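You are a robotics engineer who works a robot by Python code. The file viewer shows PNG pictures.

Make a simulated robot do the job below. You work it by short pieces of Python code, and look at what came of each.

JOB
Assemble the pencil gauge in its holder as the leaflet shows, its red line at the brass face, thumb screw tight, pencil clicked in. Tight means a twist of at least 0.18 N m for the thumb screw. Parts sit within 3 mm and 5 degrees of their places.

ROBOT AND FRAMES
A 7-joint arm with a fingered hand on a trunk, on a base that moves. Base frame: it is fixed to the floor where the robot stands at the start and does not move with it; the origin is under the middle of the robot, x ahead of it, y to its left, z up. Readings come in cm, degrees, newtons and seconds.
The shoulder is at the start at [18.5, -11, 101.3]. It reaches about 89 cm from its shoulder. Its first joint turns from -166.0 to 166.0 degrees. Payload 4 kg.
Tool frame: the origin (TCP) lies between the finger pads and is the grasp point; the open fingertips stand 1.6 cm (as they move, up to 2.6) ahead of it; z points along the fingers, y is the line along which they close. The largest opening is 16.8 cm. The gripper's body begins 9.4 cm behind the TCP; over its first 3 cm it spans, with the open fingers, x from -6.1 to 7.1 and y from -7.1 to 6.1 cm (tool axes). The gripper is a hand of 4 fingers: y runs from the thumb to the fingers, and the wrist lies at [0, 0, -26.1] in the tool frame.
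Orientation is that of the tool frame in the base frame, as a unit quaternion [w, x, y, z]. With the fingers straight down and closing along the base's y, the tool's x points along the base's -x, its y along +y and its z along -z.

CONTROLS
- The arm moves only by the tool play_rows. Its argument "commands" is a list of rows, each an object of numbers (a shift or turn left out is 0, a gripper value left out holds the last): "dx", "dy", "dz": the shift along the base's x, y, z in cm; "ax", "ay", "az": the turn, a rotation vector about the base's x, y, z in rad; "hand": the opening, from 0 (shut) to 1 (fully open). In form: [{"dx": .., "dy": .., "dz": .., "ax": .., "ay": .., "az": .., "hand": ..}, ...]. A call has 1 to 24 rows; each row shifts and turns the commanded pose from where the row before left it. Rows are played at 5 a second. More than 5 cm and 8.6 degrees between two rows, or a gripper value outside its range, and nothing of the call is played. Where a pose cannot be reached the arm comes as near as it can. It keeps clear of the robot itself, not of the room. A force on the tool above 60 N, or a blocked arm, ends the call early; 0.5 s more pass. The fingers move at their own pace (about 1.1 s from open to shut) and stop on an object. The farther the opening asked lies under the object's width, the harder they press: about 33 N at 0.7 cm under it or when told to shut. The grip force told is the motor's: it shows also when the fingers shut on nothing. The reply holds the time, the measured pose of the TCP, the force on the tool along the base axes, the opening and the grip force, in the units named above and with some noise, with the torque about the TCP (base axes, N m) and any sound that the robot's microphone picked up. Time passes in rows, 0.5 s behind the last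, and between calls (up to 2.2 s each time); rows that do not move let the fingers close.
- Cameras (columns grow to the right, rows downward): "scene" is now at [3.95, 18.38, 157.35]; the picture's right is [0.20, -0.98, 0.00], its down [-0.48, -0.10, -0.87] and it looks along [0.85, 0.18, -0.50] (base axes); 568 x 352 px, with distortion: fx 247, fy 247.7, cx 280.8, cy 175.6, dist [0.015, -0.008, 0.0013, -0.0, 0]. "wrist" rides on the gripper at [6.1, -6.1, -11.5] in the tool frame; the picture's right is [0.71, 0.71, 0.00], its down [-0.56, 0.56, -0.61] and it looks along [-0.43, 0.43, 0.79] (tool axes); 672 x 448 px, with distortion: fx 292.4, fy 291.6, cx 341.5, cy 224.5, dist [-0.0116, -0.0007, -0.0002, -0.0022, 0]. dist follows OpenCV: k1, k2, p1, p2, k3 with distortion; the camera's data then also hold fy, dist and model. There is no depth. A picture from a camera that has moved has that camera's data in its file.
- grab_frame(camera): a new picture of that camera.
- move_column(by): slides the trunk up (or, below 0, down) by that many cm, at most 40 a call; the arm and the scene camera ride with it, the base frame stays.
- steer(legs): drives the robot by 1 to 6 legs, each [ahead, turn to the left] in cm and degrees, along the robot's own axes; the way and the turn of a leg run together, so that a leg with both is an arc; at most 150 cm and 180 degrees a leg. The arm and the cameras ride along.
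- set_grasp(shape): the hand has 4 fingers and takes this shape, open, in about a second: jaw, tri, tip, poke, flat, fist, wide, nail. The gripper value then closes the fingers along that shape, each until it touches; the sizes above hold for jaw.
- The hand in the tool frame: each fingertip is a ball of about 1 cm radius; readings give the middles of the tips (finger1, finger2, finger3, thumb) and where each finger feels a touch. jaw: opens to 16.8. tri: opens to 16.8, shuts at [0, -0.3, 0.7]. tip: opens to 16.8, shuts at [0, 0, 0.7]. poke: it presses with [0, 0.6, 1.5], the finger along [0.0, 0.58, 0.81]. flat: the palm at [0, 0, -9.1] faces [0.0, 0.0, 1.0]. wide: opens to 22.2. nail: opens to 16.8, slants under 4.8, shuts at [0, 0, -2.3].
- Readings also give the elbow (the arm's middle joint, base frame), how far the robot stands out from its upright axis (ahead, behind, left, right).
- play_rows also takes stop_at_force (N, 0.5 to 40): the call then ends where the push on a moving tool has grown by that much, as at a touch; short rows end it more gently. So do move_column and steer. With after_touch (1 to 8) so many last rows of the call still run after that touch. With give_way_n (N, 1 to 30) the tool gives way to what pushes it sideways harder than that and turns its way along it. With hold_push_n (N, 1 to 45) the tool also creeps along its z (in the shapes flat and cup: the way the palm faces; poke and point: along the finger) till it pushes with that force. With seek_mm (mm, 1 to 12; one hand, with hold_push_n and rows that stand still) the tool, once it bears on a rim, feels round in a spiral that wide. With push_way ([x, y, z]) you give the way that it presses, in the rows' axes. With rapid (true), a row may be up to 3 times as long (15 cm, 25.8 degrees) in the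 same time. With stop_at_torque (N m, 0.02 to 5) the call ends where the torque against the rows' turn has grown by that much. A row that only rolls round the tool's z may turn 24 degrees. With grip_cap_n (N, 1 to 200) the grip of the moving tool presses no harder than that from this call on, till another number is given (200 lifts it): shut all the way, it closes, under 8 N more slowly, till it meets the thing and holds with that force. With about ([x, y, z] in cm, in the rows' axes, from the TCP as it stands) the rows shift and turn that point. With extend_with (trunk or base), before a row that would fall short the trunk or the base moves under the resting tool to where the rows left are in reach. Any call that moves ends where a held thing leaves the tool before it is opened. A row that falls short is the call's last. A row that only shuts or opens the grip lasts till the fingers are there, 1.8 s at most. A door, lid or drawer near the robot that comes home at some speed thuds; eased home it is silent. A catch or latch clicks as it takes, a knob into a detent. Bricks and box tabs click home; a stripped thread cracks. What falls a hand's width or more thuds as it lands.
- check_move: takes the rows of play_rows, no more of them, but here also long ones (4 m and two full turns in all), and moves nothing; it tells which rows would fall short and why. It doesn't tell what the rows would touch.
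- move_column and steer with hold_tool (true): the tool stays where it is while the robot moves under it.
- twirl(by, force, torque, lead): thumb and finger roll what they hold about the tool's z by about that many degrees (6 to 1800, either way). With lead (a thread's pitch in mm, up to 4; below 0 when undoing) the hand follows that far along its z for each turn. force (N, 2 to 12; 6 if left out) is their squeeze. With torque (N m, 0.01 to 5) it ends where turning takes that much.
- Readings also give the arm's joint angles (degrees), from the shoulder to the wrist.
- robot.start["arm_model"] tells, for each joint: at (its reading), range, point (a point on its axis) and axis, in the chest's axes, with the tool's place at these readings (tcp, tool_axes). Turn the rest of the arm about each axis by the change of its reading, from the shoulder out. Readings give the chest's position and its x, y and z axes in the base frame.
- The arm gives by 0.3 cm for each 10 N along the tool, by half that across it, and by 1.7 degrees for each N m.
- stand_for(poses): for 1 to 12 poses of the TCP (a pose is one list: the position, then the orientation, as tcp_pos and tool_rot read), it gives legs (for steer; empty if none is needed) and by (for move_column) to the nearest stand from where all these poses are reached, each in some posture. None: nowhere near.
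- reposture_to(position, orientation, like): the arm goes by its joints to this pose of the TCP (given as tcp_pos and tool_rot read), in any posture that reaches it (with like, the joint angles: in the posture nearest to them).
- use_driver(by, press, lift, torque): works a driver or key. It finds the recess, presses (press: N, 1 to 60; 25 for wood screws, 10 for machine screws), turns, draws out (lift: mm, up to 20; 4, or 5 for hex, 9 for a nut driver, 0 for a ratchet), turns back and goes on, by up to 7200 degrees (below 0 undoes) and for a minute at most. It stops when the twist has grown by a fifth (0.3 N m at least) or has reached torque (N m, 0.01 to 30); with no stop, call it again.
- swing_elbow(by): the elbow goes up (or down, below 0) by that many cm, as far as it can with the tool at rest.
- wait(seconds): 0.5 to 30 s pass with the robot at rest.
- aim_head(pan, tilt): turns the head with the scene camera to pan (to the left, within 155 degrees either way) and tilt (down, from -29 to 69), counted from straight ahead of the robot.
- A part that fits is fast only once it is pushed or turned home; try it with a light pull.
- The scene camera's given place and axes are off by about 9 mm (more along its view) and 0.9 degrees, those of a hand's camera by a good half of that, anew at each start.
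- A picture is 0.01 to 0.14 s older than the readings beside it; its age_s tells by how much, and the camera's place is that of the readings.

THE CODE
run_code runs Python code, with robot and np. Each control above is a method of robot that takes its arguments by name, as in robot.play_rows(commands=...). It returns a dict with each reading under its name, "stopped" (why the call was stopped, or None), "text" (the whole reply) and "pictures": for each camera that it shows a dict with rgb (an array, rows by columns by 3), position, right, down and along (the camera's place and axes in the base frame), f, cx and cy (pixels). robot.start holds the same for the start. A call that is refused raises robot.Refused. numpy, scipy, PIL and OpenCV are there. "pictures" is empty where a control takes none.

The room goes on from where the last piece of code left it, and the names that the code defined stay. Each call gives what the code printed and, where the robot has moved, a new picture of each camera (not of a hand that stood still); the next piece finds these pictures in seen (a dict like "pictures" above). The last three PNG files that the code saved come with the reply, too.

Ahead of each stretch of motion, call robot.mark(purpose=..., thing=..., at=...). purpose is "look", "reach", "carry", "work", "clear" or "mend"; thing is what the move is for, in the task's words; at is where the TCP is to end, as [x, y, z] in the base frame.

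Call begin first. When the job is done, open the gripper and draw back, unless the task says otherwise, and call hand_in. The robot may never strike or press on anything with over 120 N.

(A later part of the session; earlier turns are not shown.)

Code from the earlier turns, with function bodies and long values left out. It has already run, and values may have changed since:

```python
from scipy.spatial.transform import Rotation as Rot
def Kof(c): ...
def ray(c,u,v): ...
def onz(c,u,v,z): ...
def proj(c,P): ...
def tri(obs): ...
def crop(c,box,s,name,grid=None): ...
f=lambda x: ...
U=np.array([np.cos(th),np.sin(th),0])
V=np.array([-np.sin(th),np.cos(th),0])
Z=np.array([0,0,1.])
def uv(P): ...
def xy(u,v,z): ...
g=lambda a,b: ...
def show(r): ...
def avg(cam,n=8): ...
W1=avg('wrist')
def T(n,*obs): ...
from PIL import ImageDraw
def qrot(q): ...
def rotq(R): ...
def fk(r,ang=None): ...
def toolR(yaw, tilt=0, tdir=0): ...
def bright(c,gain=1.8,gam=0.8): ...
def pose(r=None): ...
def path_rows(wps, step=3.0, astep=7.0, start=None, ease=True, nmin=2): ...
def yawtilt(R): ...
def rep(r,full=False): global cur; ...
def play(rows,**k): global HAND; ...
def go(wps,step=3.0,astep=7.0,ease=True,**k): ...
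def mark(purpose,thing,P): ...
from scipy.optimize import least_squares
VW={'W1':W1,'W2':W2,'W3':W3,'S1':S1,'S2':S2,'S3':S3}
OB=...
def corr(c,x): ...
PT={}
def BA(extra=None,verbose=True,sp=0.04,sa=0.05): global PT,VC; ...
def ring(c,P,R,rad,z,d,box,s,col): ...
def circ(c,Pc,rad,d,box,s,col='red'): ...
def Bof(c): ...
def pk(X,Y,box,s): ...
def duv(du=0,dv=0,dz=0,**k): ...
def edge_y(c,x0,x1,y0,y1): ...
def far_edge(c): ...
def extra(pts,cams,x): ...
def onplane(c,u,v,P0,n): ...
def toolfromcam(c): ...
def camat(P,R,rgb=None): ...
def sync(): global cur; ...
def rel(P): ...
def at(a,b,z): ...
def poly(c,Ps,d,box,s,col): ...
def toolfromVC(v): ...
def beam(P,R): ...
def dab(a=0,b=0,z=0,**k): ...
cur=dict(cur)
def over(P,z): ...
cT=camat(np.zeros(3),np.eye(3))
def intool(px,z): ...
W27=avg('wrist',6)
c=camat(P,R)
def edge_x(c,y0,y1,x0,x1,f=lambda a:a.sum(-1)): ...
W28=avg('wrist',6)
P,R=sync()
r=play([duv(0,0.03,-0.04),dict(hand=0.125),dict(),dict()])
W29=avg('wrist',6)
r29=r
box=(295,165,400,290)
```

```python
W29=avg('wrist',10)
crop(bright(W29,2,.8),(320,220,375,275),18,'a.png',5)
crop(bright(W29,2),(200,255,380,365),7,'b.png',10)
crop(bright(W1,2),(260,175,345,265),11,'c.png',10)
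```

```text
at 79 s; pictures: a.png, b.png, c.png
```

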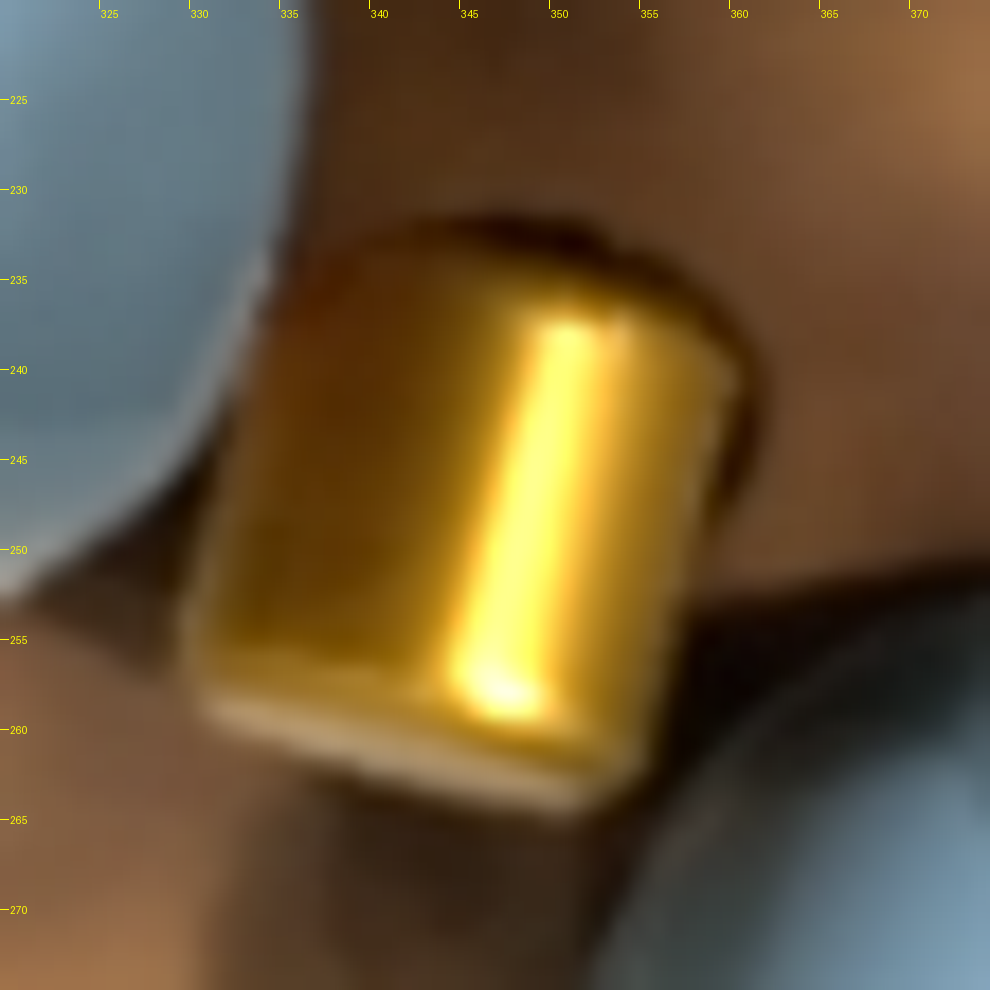

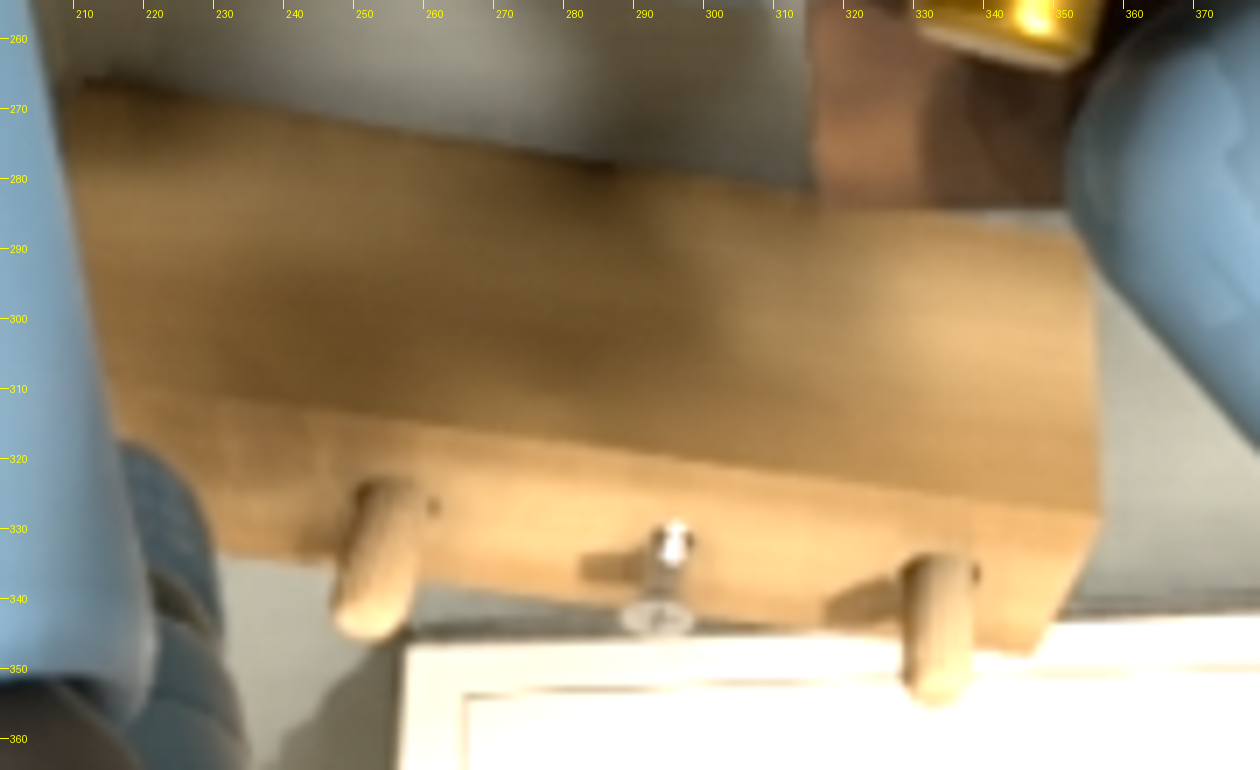

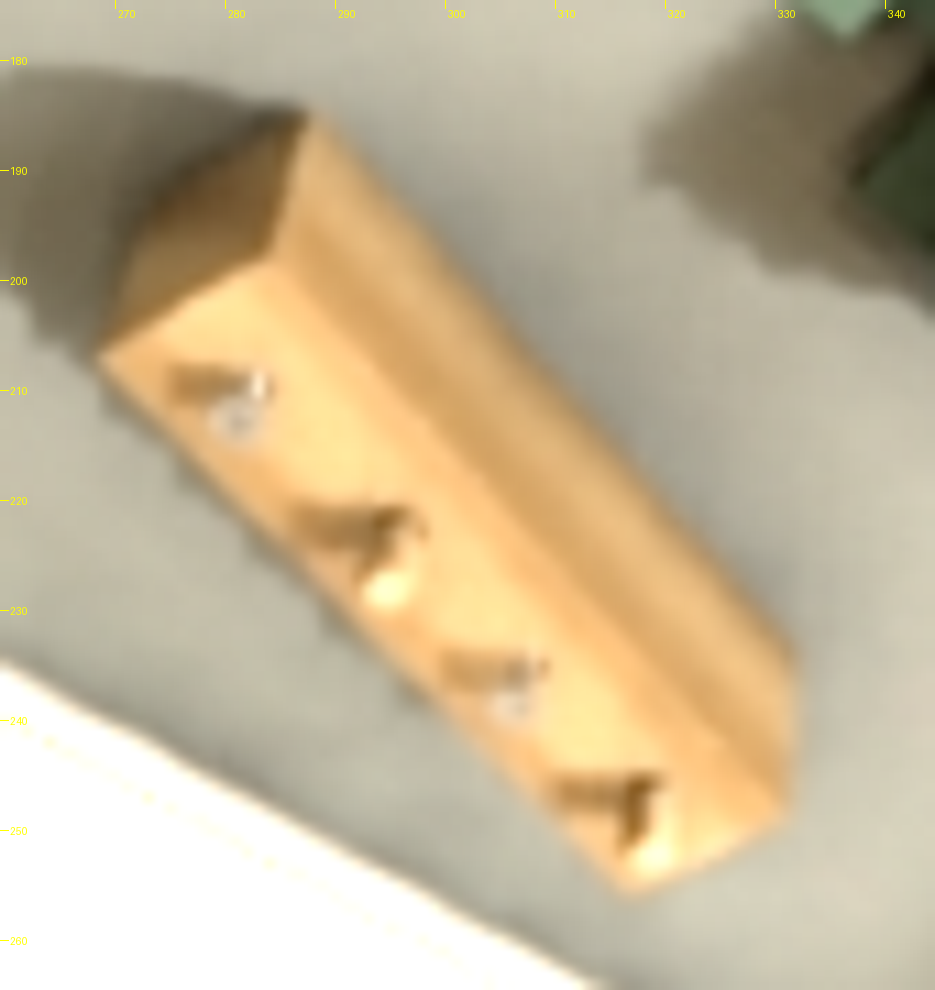

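```python
def locate(c,obs,sp=0.1):
    # shift (and barely turn) a corrected camera so that known points fit
    def res(x):
        cc=corr(c,x);return np.concatenate([(proj(cc,[PT[n] if isinstance(n,str) else n for n,_ in obs])-np.array([px for _,px in obs])).ravel()/.35,x[:3]/sp,x[3:]/.07])
    s=least_squares(res,np.zeros(6));return corr(c,s.x),s
P,R=sync()
VW['W29']=W29;VW['W27']=W27
OB['W29']=dict(snr=(310.6,187.1),snl=(385.8,187.2),sfr=(316.5,284.3),shole=(347.2,242.0),d1=pk(938,690,(200,255),7),s1=pk(657,617,(200,255),7),d2=pk(370,622,(200,255),7),ktl=pk(1100,517,(200,255),7),kbl=pk(1094,235,(200,255),7))
OB['W27']=dict(snr=(309.3,179.8),snl=(382.6,179.9),sfr=(315.5,277.3))
OB['W1'].update(d1=pk(652,852,(260,175),11),s1=pk(513,702,(260,175),11),d2=pk(385,590,(260,175),11),ktl=pk(792,818,(260,175),11),kbl=pk(802,660,(260,175),11))
BA(extra,verbose=False,sp=0.07,sa=0.07)
for n in ('shole','snr','snl','sfr','sfl','d1','s1','d2','ktl','kbl'): print(n,uv(PT[n]))
print('block right',uv(onz(VC['W1'],*pk(275,255,(260,175),11),PT['ktl'][2])))
c=VC['W29'];SH=PT['shole'].copy()
print('tool',uv(toolfromVC('W29')[0]),uv(P))
def padaxis(th,ph): return np.sin(np.radians(th))*(np.cos(np.radians(ph))*U+np.sin(np.radians(ph))*V)+np.cos(np.radians(th))*Z
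def cyl(c,Bc,ax,rad,h,d,box,s,col):
    e1=np.cross(ax,U+.01*V);e1/=np.linalg.norm(e1);Rm=np.stack([e1,np.cross(ax,e1),ax],1)
    ring(c,Bc,Rm,rad,0,d,box,s,col);ring(c,Bc,Rm,rad,h,d,box,s,col)
def fitpad(x):
    ax=padaxis(40,x[3]);Bc=SH+x[:3];T_=Bc+1.15*ax
    e=np.cross(np.cross(Z,ax),ax);e/=np.linalg.norm(e)   # down-slope direction in the end face
    hd=ax-ax[2]*Z;hd/=np.linalg.norm(hd);far=SH+0.625*hd
    return np.concatenate([proj(c,Bc)[0]-[348.3,235.2],proj(c,T_)[0]-[341.9,261.3],[((far-Bc)@e-0.55)*24]])
s=least_squares(fitpad,[0,-.3,-.2,68]);print(s.x,s.fun)
PBc=SH+s.x[:3];PAX=padaxis(40,s.x[3]);print(uv(PBc-SH),uv(PBc+1.15*PAX-SH))
box=(320,220,375,275);im=crop(bright(W29,2,.8),box,18,'a.png',5);d=ImageDraw.Draw(im)
cyl(c,PBc,PAX,.55,1.15,d,box,18,'red');ring(c,SH,np.eye(3),.625,0,d,box,18,'cyan');im.save('a.png')
```

```text
W [-0.27  0.07  0.2   0.2   0.24 -0.36] [0.11 0.11 0.09 0.13 0.09 0.08] S [-0.03  0.2   0.84 -0.62  0.45  1.14] [0.38 0.42 0.37 0.3  0.28 0.25] cost 68.05215158999029 208
W3 rms 0.31 {}
W2 rms 0.48 {'snr': array([ 1.4 , -0.86])}
W1 rms 0.42 {}
S3 rms 0.27 {}
S2 rms 0.24 {}
S1 rms 0.33 {}
W4 rms 0.28 {}
W5 rms 0.28 {}
W6 rms 0.24 {}
W13 rms 0.32 {}
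W14 rms 0.39 {}
W18 rms 0.15 {}
W17 rms 0.31 {}
W20 rms 0.42 {}
W21 rms 0.18 {}
W29 rms 0.20 {}
W27 rms 0.07 {}
shole [138.45  83.43  91.81]
snr [139.83  80.58  91.78]
snl [136.9   80.65  91.79]
sfr [140.01  86.26  91.83]
sfl [137.07  86.35  91.82]
d1 [139.54  95.67  90.36]
s1 [142.54  95.15  89.77]
d2 [145.33  94.29  90.29]
ktl [137.75  94.71  88.95]
kbl [137.65  94.75  84.99]
block right [149.25  91.62  88.95]
tool [138.49  83.18  90.37] [138.58  83.17  90.27]
[-0.12 -0.19 -0.16 67.06] [-0.19  0.64  0.17 -0.61  0.06]
[-0.06 -0.22 -0.16] [0.23 0.46 0.72]
at 79 s; pictures: a.png
```

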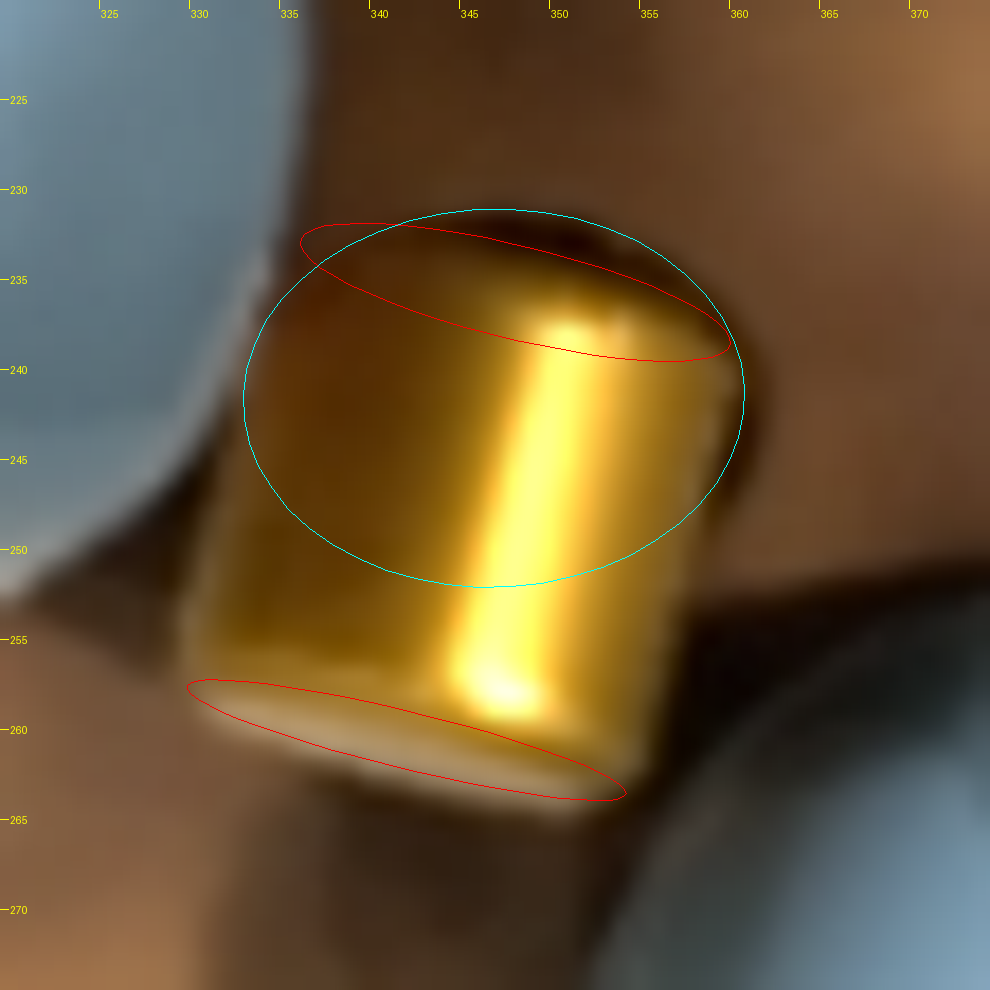

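```python
P,R=toolfromVC('W29');cur=dict(cur);cur['tcp_pos']=P;cur['tool_rot']=rotq(R)
Sd=np.cos(np.radians(67))*U+np.sin(np.radians(67))*V;Ld=np.cross(Z,Sd)
PC_T=np.array([0,-0.03,-2.35])
def tcp_for(pc,R): return pc-R@PC_T
R1=toolR(157,2,67);R2=toolR(157,22.5,67)
pc1=SH+0.22*Sd+0.97*Z;pc2=SH+0.0*Sd+1.1*Z
rows,_=path_rows([(tcp_for(pc1,R1),R1),(tcp_for(pc2,R2),R2)])
print(robot.check_move(commands=rows)['text'])
mark('mend','brass pad',tcp_for(pc1,R1))
Rm=toolR(140,1,67)
r=go([(P+[0,0,.55],Rm),(tcp_for(pc1+0.55*Z,R1),R1)],step=0.5,astep=5,stop_at_force=3)
W30=avg('wrist',4);r30=r
P,R=sync();print('pc',(P+R@PC_T-SH)@Sd,(P+R@PC_T-SH)@Ld,(P+R@PC_T-SH)[2],yawtilt(R))
c=camat(P,R)
box=(295,165,400,290);im=crop(bright(W30,2.5,.7),box,9,'b.png',5);d=ImageDraw.Draw(im)
cyl(c,PBc,PAX,.57,1.15,d,box,9,'red');ring(c,SH,np.eye(3),.64,0,d,box,9,'cyan');poly(c,[PT[n] for n in ('sfl','sfr','snr','snl','sfl')],d,box,9,'cyan');im.save('b.png')
```

```text
every row is in reach
fingertips at the last pose, as now bent (base frame): [[150.7, 28.0, 87.0], [156.2, 37.1, 93.1], [165.4, 44.6, 96.2], [159.2, 34.5, 93.1]]
t 80.4 tcp [138.62  83.94  90.97] yaw,lean u,v [156.46   0.48   1.52] F [-0.   -0.32  0.8 ] M [0.03 0.02 0.03] w 2.12 gf 0.1 stopped None
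    fingertips: [[12.39, 0.04, -1.3], [0.03, 2.13, -2.23], [-12.41, -0.03, -1.27], [0.07, -1.98, -2.42]]
    joint angles: [39.8, -96.2, 8.0, 126.6, 2.3, 44.9, -15.8]
    joints allow a turn about the tool's z of: [190.0, -150.0]
    stops so far: 1
    elbow [156.27  68.95 134.64] chest [150.03  46.42 109.19]
pc 0.44962394269122014 0.06676453948254664 1.552545200778539 [156.52   0.59   1.59]
at 80 s; pictures: scene, wrist, b.png
```

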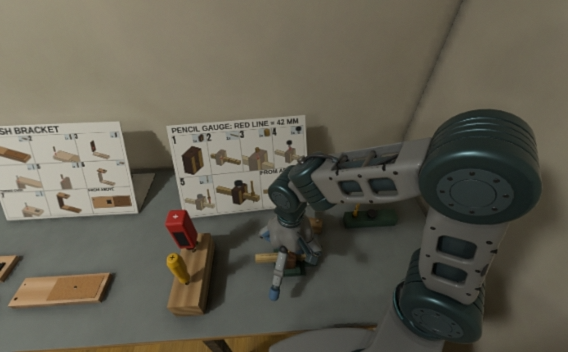

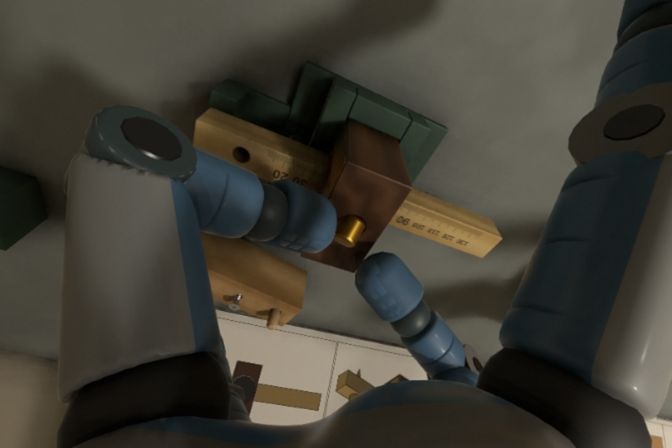

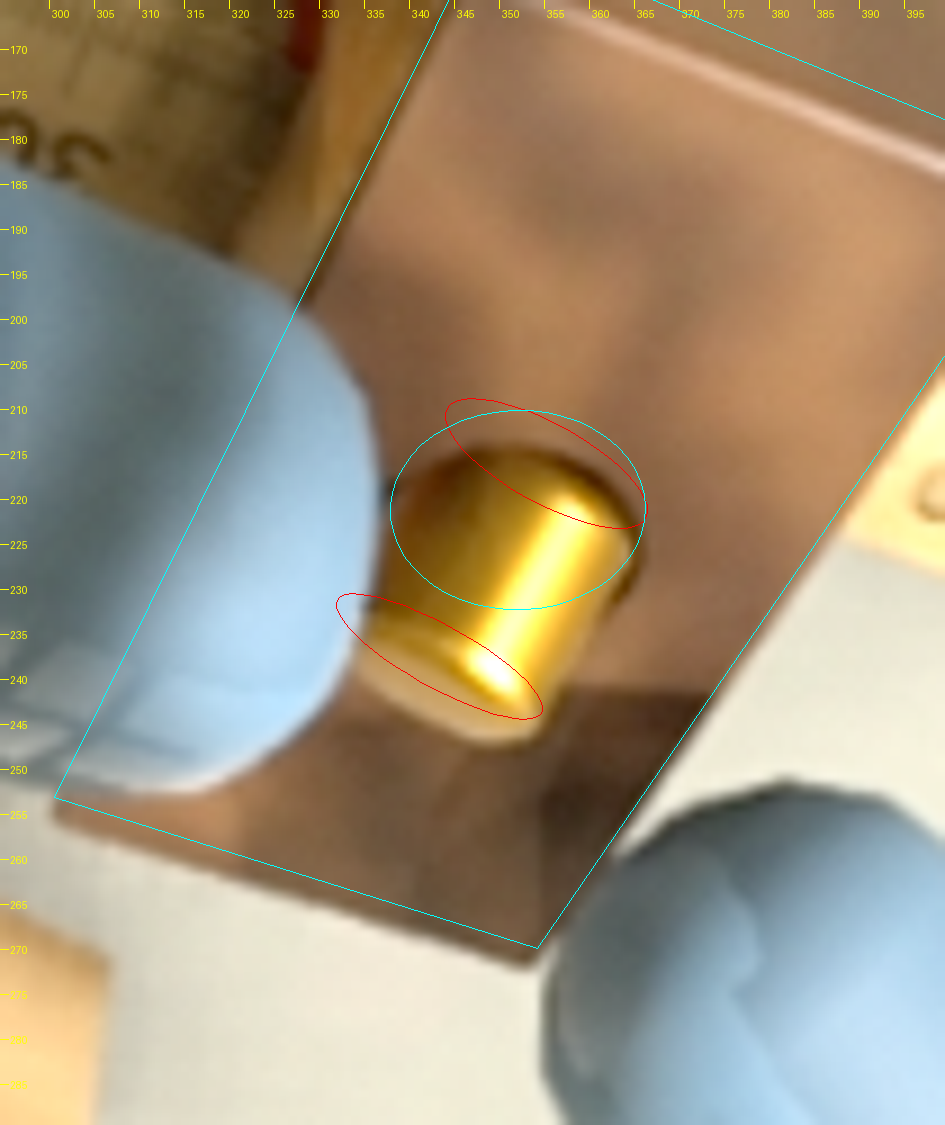

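```python
from scipy.ndimage import map_coordinates,gaussian_filter
# regular model of the stock's top from the adjusted corners
cs=np.array([rel(PT[n]) for n in ('sfl','sfr','snr','snl')]);print(cs,rel(SH))
def edgefit(img,P,R,edges,show=None,sp=0.15,rng=5):
    rgb=gaussian_filter(np.array(img['rgb'],float),(0.6,0.6,0))
    finger=(rgb[...,2]>rgb[...,0]*0.97)
    finger=gaussian_filter(finger.astype(float),2)>0.08
    L=np.log(rgb+8)
    pts=[];dirs=[]
    for a,b in edges:
        n=int(np.linalg.norm(b-a)/0.2)
        for t in np.linspace(0.06,0.94,n): pts.append(a+(b-a)*t);dirs.append((b-a)/np.linalg.norm(b-a))
    pts=np.array(pts);dirs=np.array(dirs);x=np.zeros(6)
    cam=lambda x:camat(P+x[:3],Rot.from_rotvec(np.radians(x[3:])).as_matrix()@R)
    for it,rg in enumerate((rng,3,2)):
        c=cam(x);q=proj(c,pts);t=proj(c,pts+0.1*dirs)-q;t/=np.linalg.norm(t,axis=1)[:,None];nn=np.stack([-t[:,1],t[:,0]],1)
        ss=np.arange(-rg-1,rg+1.01,0.25);M=[];I=[]
        for i in range(len(pts)):
            if not(6<q[i,0]<666 and 6<q[i,1]<442) or finger[int(q[i,1]),int(q[i,0])]: continue
            prof=np.mean([[map_coordinates(L[...,k],[q[i,1]+ss*nn[i,1]+w*t[i,1],q[i,0]+ss*nn[i,0]+w*t[i,0]],order=1) for k in range(3)] for w in (-1,0,1)],0)
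            e=np.exp(prof);g_=np.linalg.norm(e[:,4:]-e[:,:-4],axis=0);sm=ss[2:-2];j=int(np.argmax(g_))
            if j<2 or j>len(g_)-3 or g_[j]<5: continue
            lo,hi=max(0,j-4),j+5;w=np.clip(g_[lo:hi]-0.5*g_[j],0,None);M.append(q[i]+nn[i]*(w@sm[lo:hi])/w.sum());I.append(i)
        M=np.array(M);I=np.array(I)
        s=least_squares(lambda x:np.concatenate([((proj(cam(x),pts[I])-M)*nn[I]).sum(1)/0.5,x[:3]/sp,x[3:]/.06]),x,loss='cauchy',f_scale=1.5);x=s.x
    e=((proj(cam(x),pts[I])-M)*nn[I]).sum(1)
    print('edgefit shift',uv(x[:3]),'n',len(I),'med|e| %.2f'%np.median(abs(e)))
    P2,R2_=P+x[:3],Rot.from_rotvec(np.radians(x[3:])).as_matrix()@R
    if show:
        box,sc,fn=show;im=crop(bright(img,2.5,.7),box,sc,fn,10);d=ImageDraw.Draw(im)
        for a,b in edges: poly(cam(x),np.linspace(a,b,8),d,box,sc,'cyan')
        for m in M:
            w=(m+.5-np.array(box[:2]))*sc;d.ellipse([w[0]-2,w[1]-2,w[0]+2,w[1]+2],fill='red')
        ring(cam(x),SH,np.eye(3),.64,0,d,box,sc,'cyan');im.save(fn)
    return P2,R2_
h0=rel(SH);HA,HB=1.46,2.85
K={n:at(h0[0]+a*HA,h0[1]+b*HB,h0[2]) for n,(a,b) in dict(fl=(-1,1),fr=(1,1),nr=(1,-1),nl=(-1,-1)).items()}
EDG=[(K['fl'],K['fr']),(K['fr'],K['nr']),(K['nr'],K['nl']),(K['nl'],K['fl']),(K['nl'],K['nl']-4.6*Z),(K['nr'],K['nr']-4.6*Z)]
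P,R=edgefit(W30,*pose(),EDG,((280,110,440,290),6,'a.png'))
def pcs(P,R): q=P+R@PC_T-SH;return np.array([q@Sd,q@Ld,q[2]])
print(pcs(P,R))
P29,R29=edgefit(W29,*pose(r29),EDG,((280,110,440,290),6,'b.png'));print(uv(P29),uv(toolfromVC('W29')[0]))
```

```text
[[-2.87  2.82  3.52]
 [ 0.07  2.8   3.53]
 [ 0.04 -2.88  3.48]
 [-2.89 -2.88  3.49]] [-1.42 -0.06  3.51]
edgefit shift [ 0.03 -0.19 -0.04] n 104 med|e| 0.15
[ 0.3  -0.03  1.52]
edgefit shift [-0.18  0.05 -0.05] n 81 med|e| 0.17
[138.46  83.27  90.21] [138.49  83.18  90.37]
at 80 s; pictures: a.png, b.png
```

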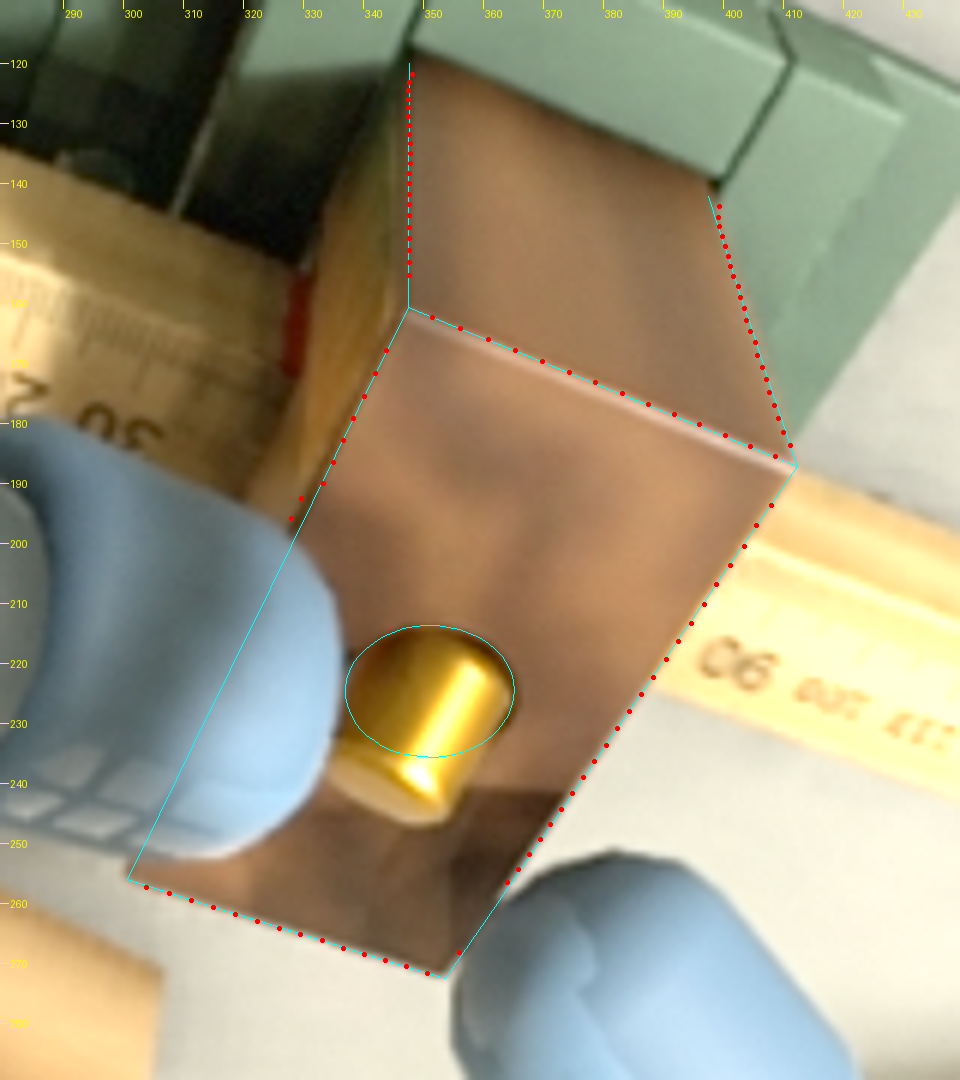

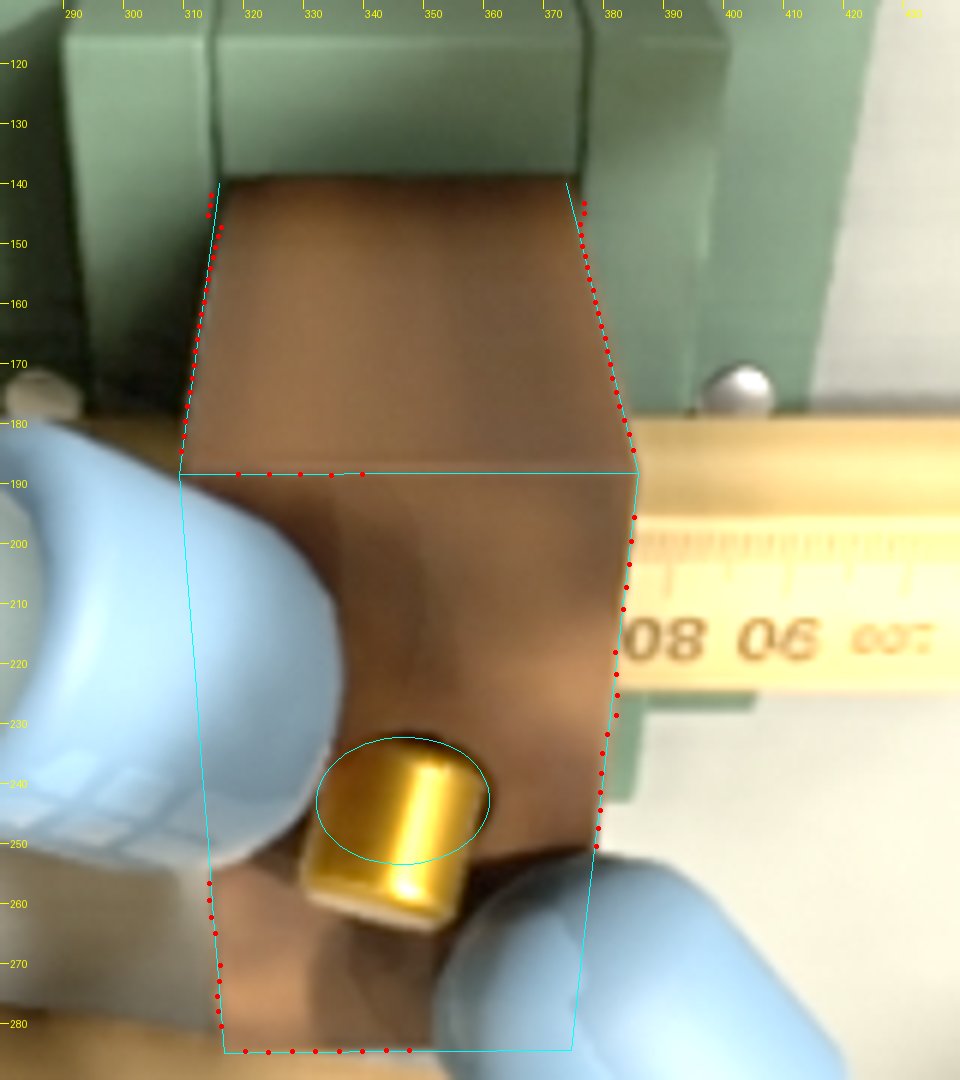

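```python
def dsl(s=0,l=0,z=0,**k):
    d=s*Sd+l*Ld; return dict(dx=float(d[0]),dy=float(d[1]),dz=float(z),**k)
r=play([dsl(-0.08,0.02,-0.25),dsl(0,0,-0.17),dsl(0,0,-0.12),dsl(0,0,-0.1),dsl(0,0,-0.06)],stop_at_force=1.8)
W31=avg('wrist',4);r31=r
P,R=edgefit(W31,*sync(),EDG,((295,165,400,290),9,'a.png'));print(pcs(P,R))
```

```text
t 82.0 tcp [138.52  83.79  90.39] yaw,lean u,v [156.46   0.48   1.52] F [0.41 0.66 1.9 ] M [ 0.01 -0.02  0.01] w 2.08 gf 0.0 stopped stopped in row 5: the force on the tool changed by as much as was asked; the commanded pose now lies on the row's line, as far along as the tool got
    fingertips: [[12.39, 0.04, -1.3], [0.03, 2.13, -2.23], [-12.41, -0.03, -1.27], [0.07, -1.98, -2.42]]
    touch: [-, [0.28, 1.44, -1.32], -, [0.65, -1.41, -1.37]]
    joint angles: [39.6, -96.1, 8.7, 127.0, 2.3, 43.8, -15.6]
    joints allow a turn about the tool's z of: [190.0, -150.0]
    stops so far: 1
    stopped in row 5: the force on the tool changed by as much as was asked; the commanded pose now lies on the row's line, as far along as the tool got
    elbow [156.    69.07 134.6 ] chest [150.02  46.41 109.19]
edgefit shift [ 0.05 -0.09  0.05] n 98 med|e| 0.20
[0.24 0.06 0.98]
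at 82 s; pictures: scene, wrist, a.png
```

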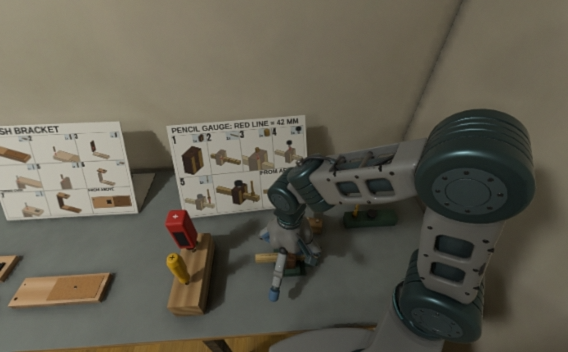

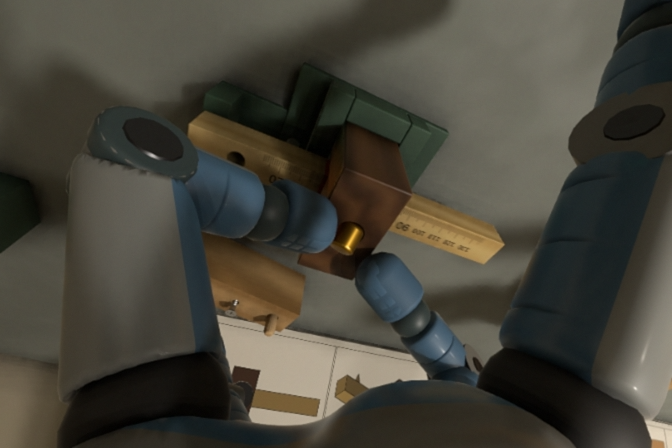

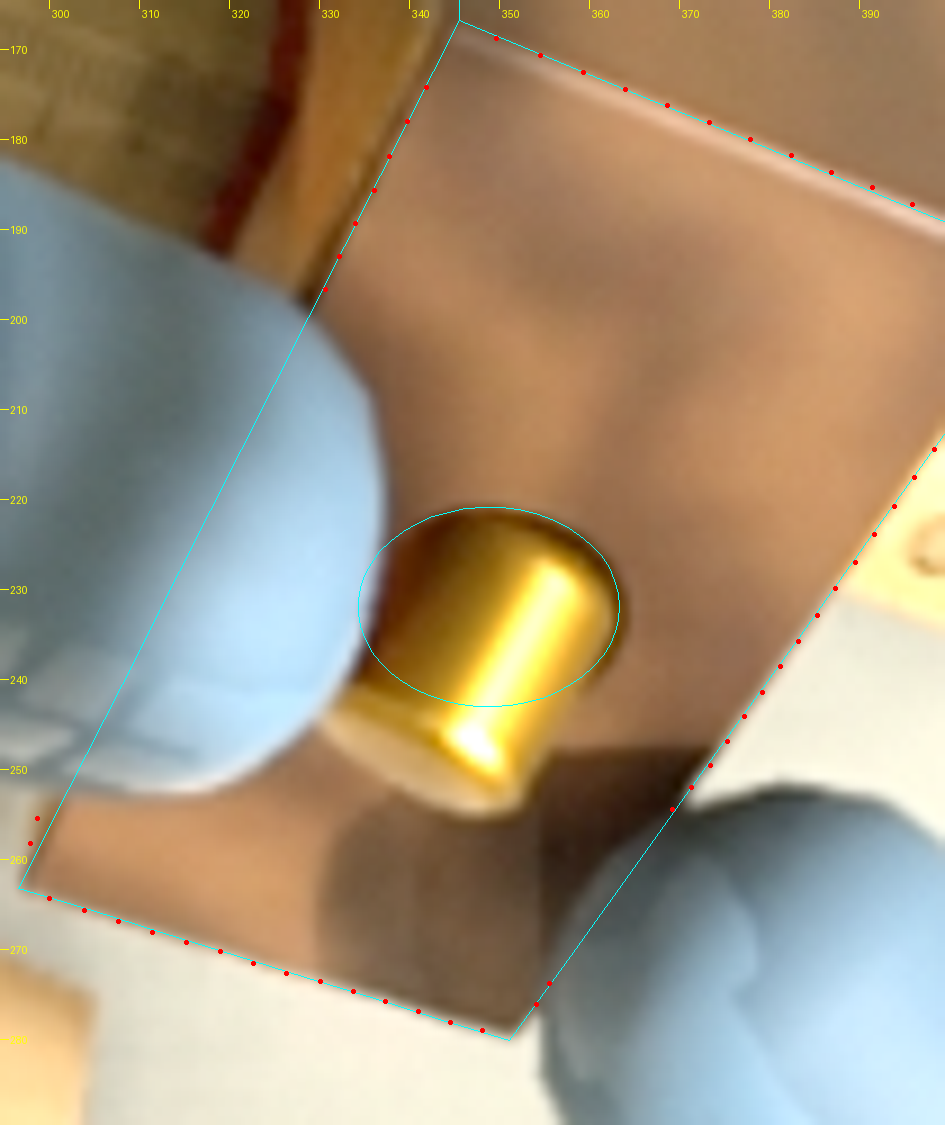

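```python
r=play([dsl(0,-0.05,0.02,hand=0.0),dict(),dict(),dict()],grip_cap_n=5)
W32=avg('wrist',4);r32=r
P,R=edgefit(W32,*sync(),EDG,((295,165,400,290),9,'a.png'));print(pcs(P,R))
```

```text
t 83.3 tcp [138.6   83.71  90.52] yaw,lean u,v [156.46   0.73   1.75] F [1.39 0.25 1.6 ] M [-0.02  0.   -0.01] w 0.71 gf 5.1 stopped None
    mean force: [0.31, 0.07, 1.23]
    fingertips: [[11.59, -0.03, -0.65], [-0.05, 1.11, -2.44], [-11.75, -0.05, -0.72], [0.0, -1.14, -2.45]]
    touch: [-, [0.2, 0.51, -1.89], -, [0.35, -0.58, -1.65]]
    joint angles: [39.7, -96.1, 8.6, 127.1, 2.3, 43.8, -15.7]
    joints allow a turn about the tool's z of: [190.0, -150.0]
    stops so far: 1
    elbow [156.02  68.78 134.61] chest [150.02  46.41 109.19]
edgefit shift [ 0.08 -0.01  0.04] n 86 med|e| 0.10
[ 0.3  -0.07  1.04]
at 83 s; pictures: scene, wrist, a.png
```

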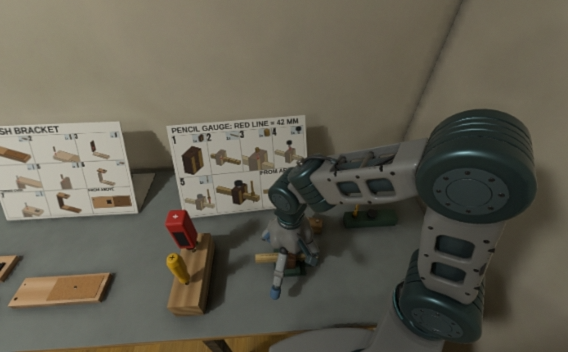

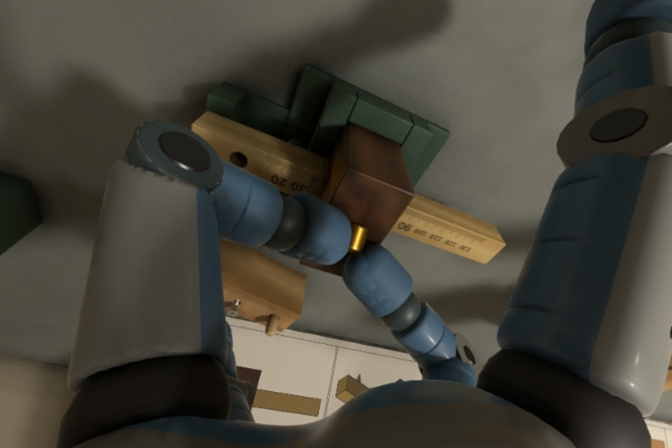

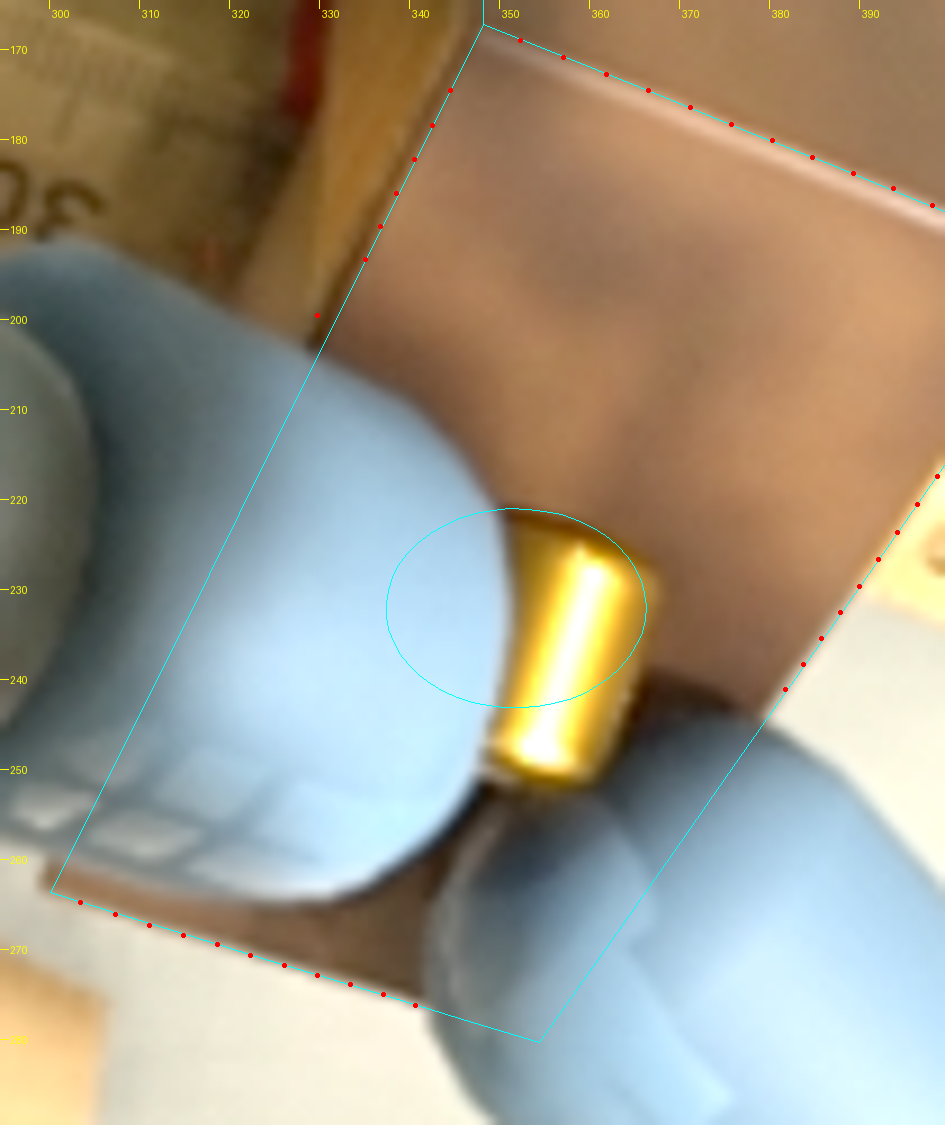

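```python
W32=avg('wrist',10)
P,R=edgefit(W32,*sync(),EDG);c=camat(P,R)
box=(335,210,380,265);im=crop(bright(W32,1.6,.8),box,18,'a.png',5);d=ImageDraw.Draw(im)
ring(c,SH,np.eye(3),.64,0,d,box,18,'cyan');im.save('a.png')
S32=avg('scene',10);crop(bright(S32,2),(265,225,320,280),16,'b.png',5)
```

```text
edgefit shift [ 0.1  -0.02  0.06] n 86 med|e| 0.10
at 83 s; pictures: a.png, b.png
```

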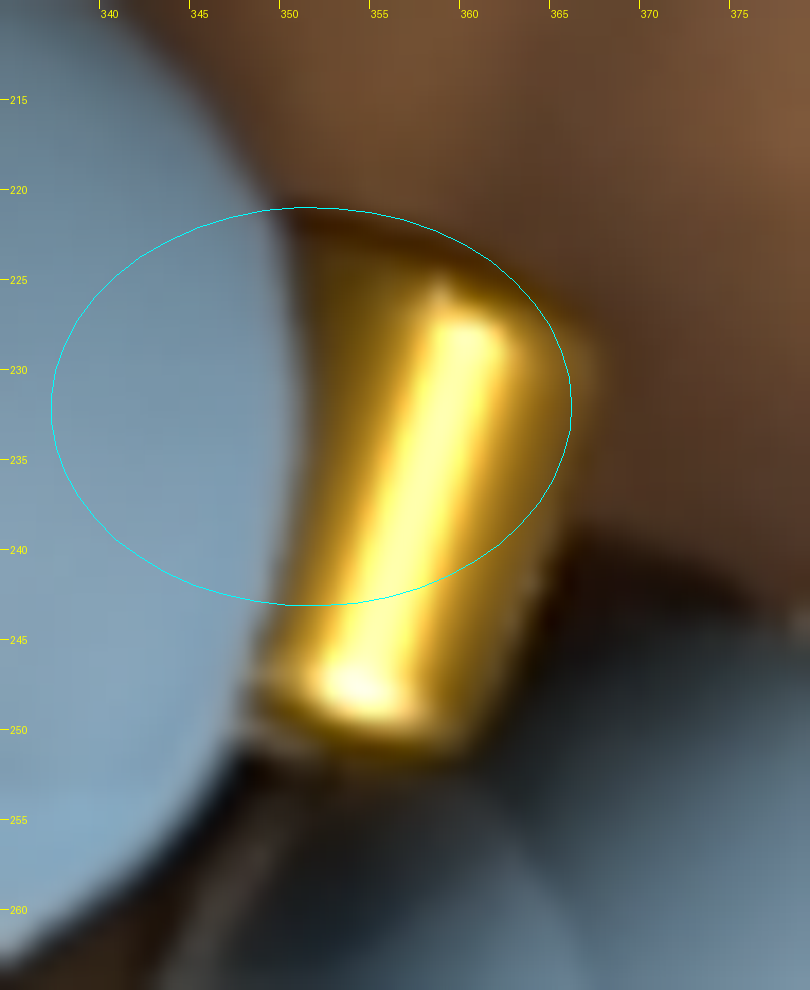

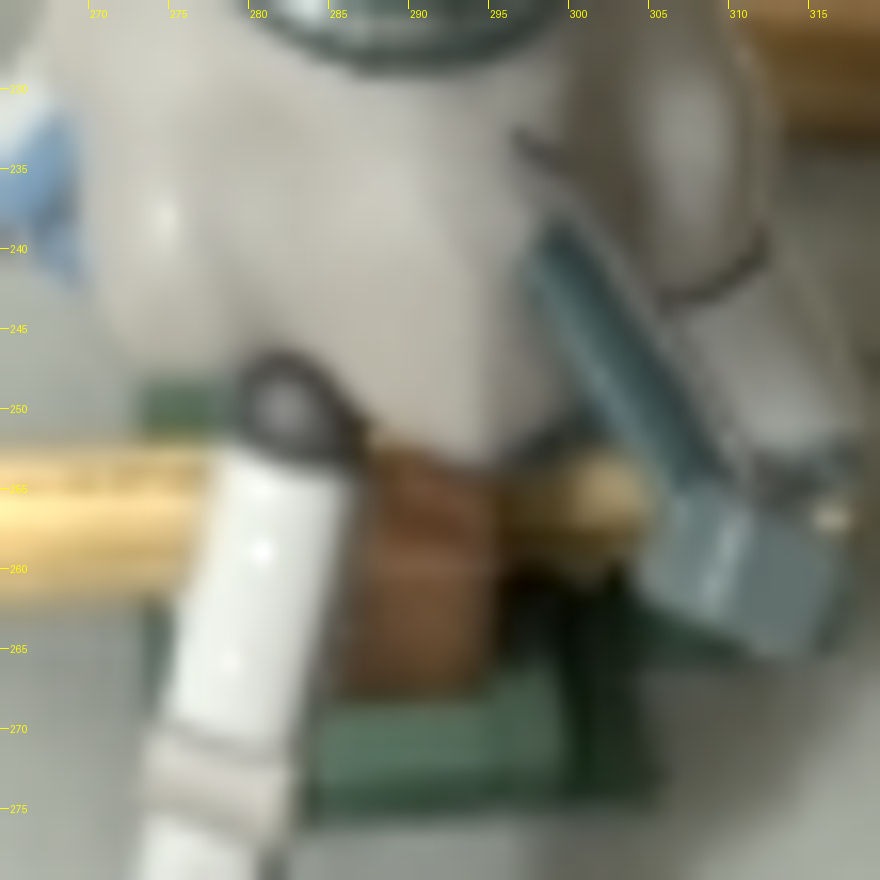

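```python
r=rep(robot.wait(seconds=0.5))
W33=avg('wrist',8)
P,R=edgefit(W33,*sync(),EDG);c=camat(P,R);print(pcs(P,R))
PR,PH=0.57,1.15
o,dv=ray(cT,351.4,235.6)
er=np.cross(cT['down'],dv);er/=np.linalg.norm(er);ed=np.cross(dv,er)
def axis_T(face=4,lat=17.5): return np.cos(np.radians(face))*(np.cos(np.radians(lat))*ed-np.sin(np.radians(lat))*er)+np.sin(np.radians(face))*dv
AT=axis_T();print('axis tool',AT,'world',uv(R@AT),np.degrees(np.arccos((R@AT)[2])))
def padpts(Cc,ax,n=36):
    e1=np.cross(ax,[.3,.5,.1]);e1/=np.linalg.norm(e1);e2=np.cross(ax,e1);a=np.linspace(0,2*np.pi,n,endpoint=False);cir=np.outer(np.cos(a),e1)+np.outer(np.sin(a),e2)
    return np.concatenate([Cc+t*ax+PR*cir for t in np.linspace(-PH/2,PH/2,24)]+[Cc-PH/2*ax+f*PR*cir for f in (.5,.7,.8,.9,.95)])
def clear(pts,Rh=0.64):
    q=pts-SH;rr=np.hypot(q[:,0],q[:,1]);dr=Rh-rr;dz=q[:,2]
    return np.where((dr>0)&(dz>0),np.hypot(dr,dz),np.maximum(dr,dz)).min()
for y in (-0.2,-0.1,0,0.1):
    Cc=o+dv*(y-o[1])/dv[1];W_=P+R@Cc;print(y,Cc,uv(W_-SH),round(clear(padpts(W_,R@AT)),3))
Cc=o+dv*(-0.1-o[1])/dv[1]
box=(335,210,380,265);im=crop(bright(W33,1.6,.8),box,18,'a.png',5);d=ImageDraw.Draw(im)
cyl(c,P+R@(Cc-AT*PH/2),R@AT,PR,PH,d,box,18,'red');ring(c,SH,np.eye(3),.64,0,d,box,18,'cyan');im.save('a.png')
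```

```text
t 83.8 tcp [138.59  83.71  90.56] yaw,lean u,v [156.46   0.64   1.51] F [0.22 1.23 1.6 ] M [0.03 0.03 0.02] w 0.61 gf 5.1 stopped None
    mean force: [0.41, 0.2, 2.28]
    fingertips: [[10.75, 0.0, 0.0], [0.03, 1.21, -2.46], [-10.72, 0.0, -0.08], [0.0, -1.14, -2.45]]
    touch: [-, [0.21, 0.66, -1.87], -, [0.39, -0.55, -1.65]]
    joint angles: [39.7, -96.1, 8.5, 127.0, 2.3, 43.9, -15.7]
    stops so far: 1
    elbow [156.02  68.78 134.61] chest [150.02  46.41 109.19]
edgefit shift [ 0.08 -0.01  0.05] n 85 med|e| 0.14
[ 0.29 -0.07  1.1 ]
axis tool [-0.76  0.35 -0.55] world [-0.02  0.83  0.56] 55.70189403800709
-0.2 [ 0.51 -0.2  -1.9 ] [ 0.14 -0.29  0.64] -0.041
-0.1 [ 0.42 -0.1  -1.74] [ 0.09 -0.16  0.48] -0.071
0 [ 0.33  0.   -1.58] [ 0.03 -0.04  0.32] -0.074
0.1 [ 0.24  0.1  -1.42] [-0.02  0.08  0.16] -0.09
at 84 s; pictures: scene, wrist, a.png
```

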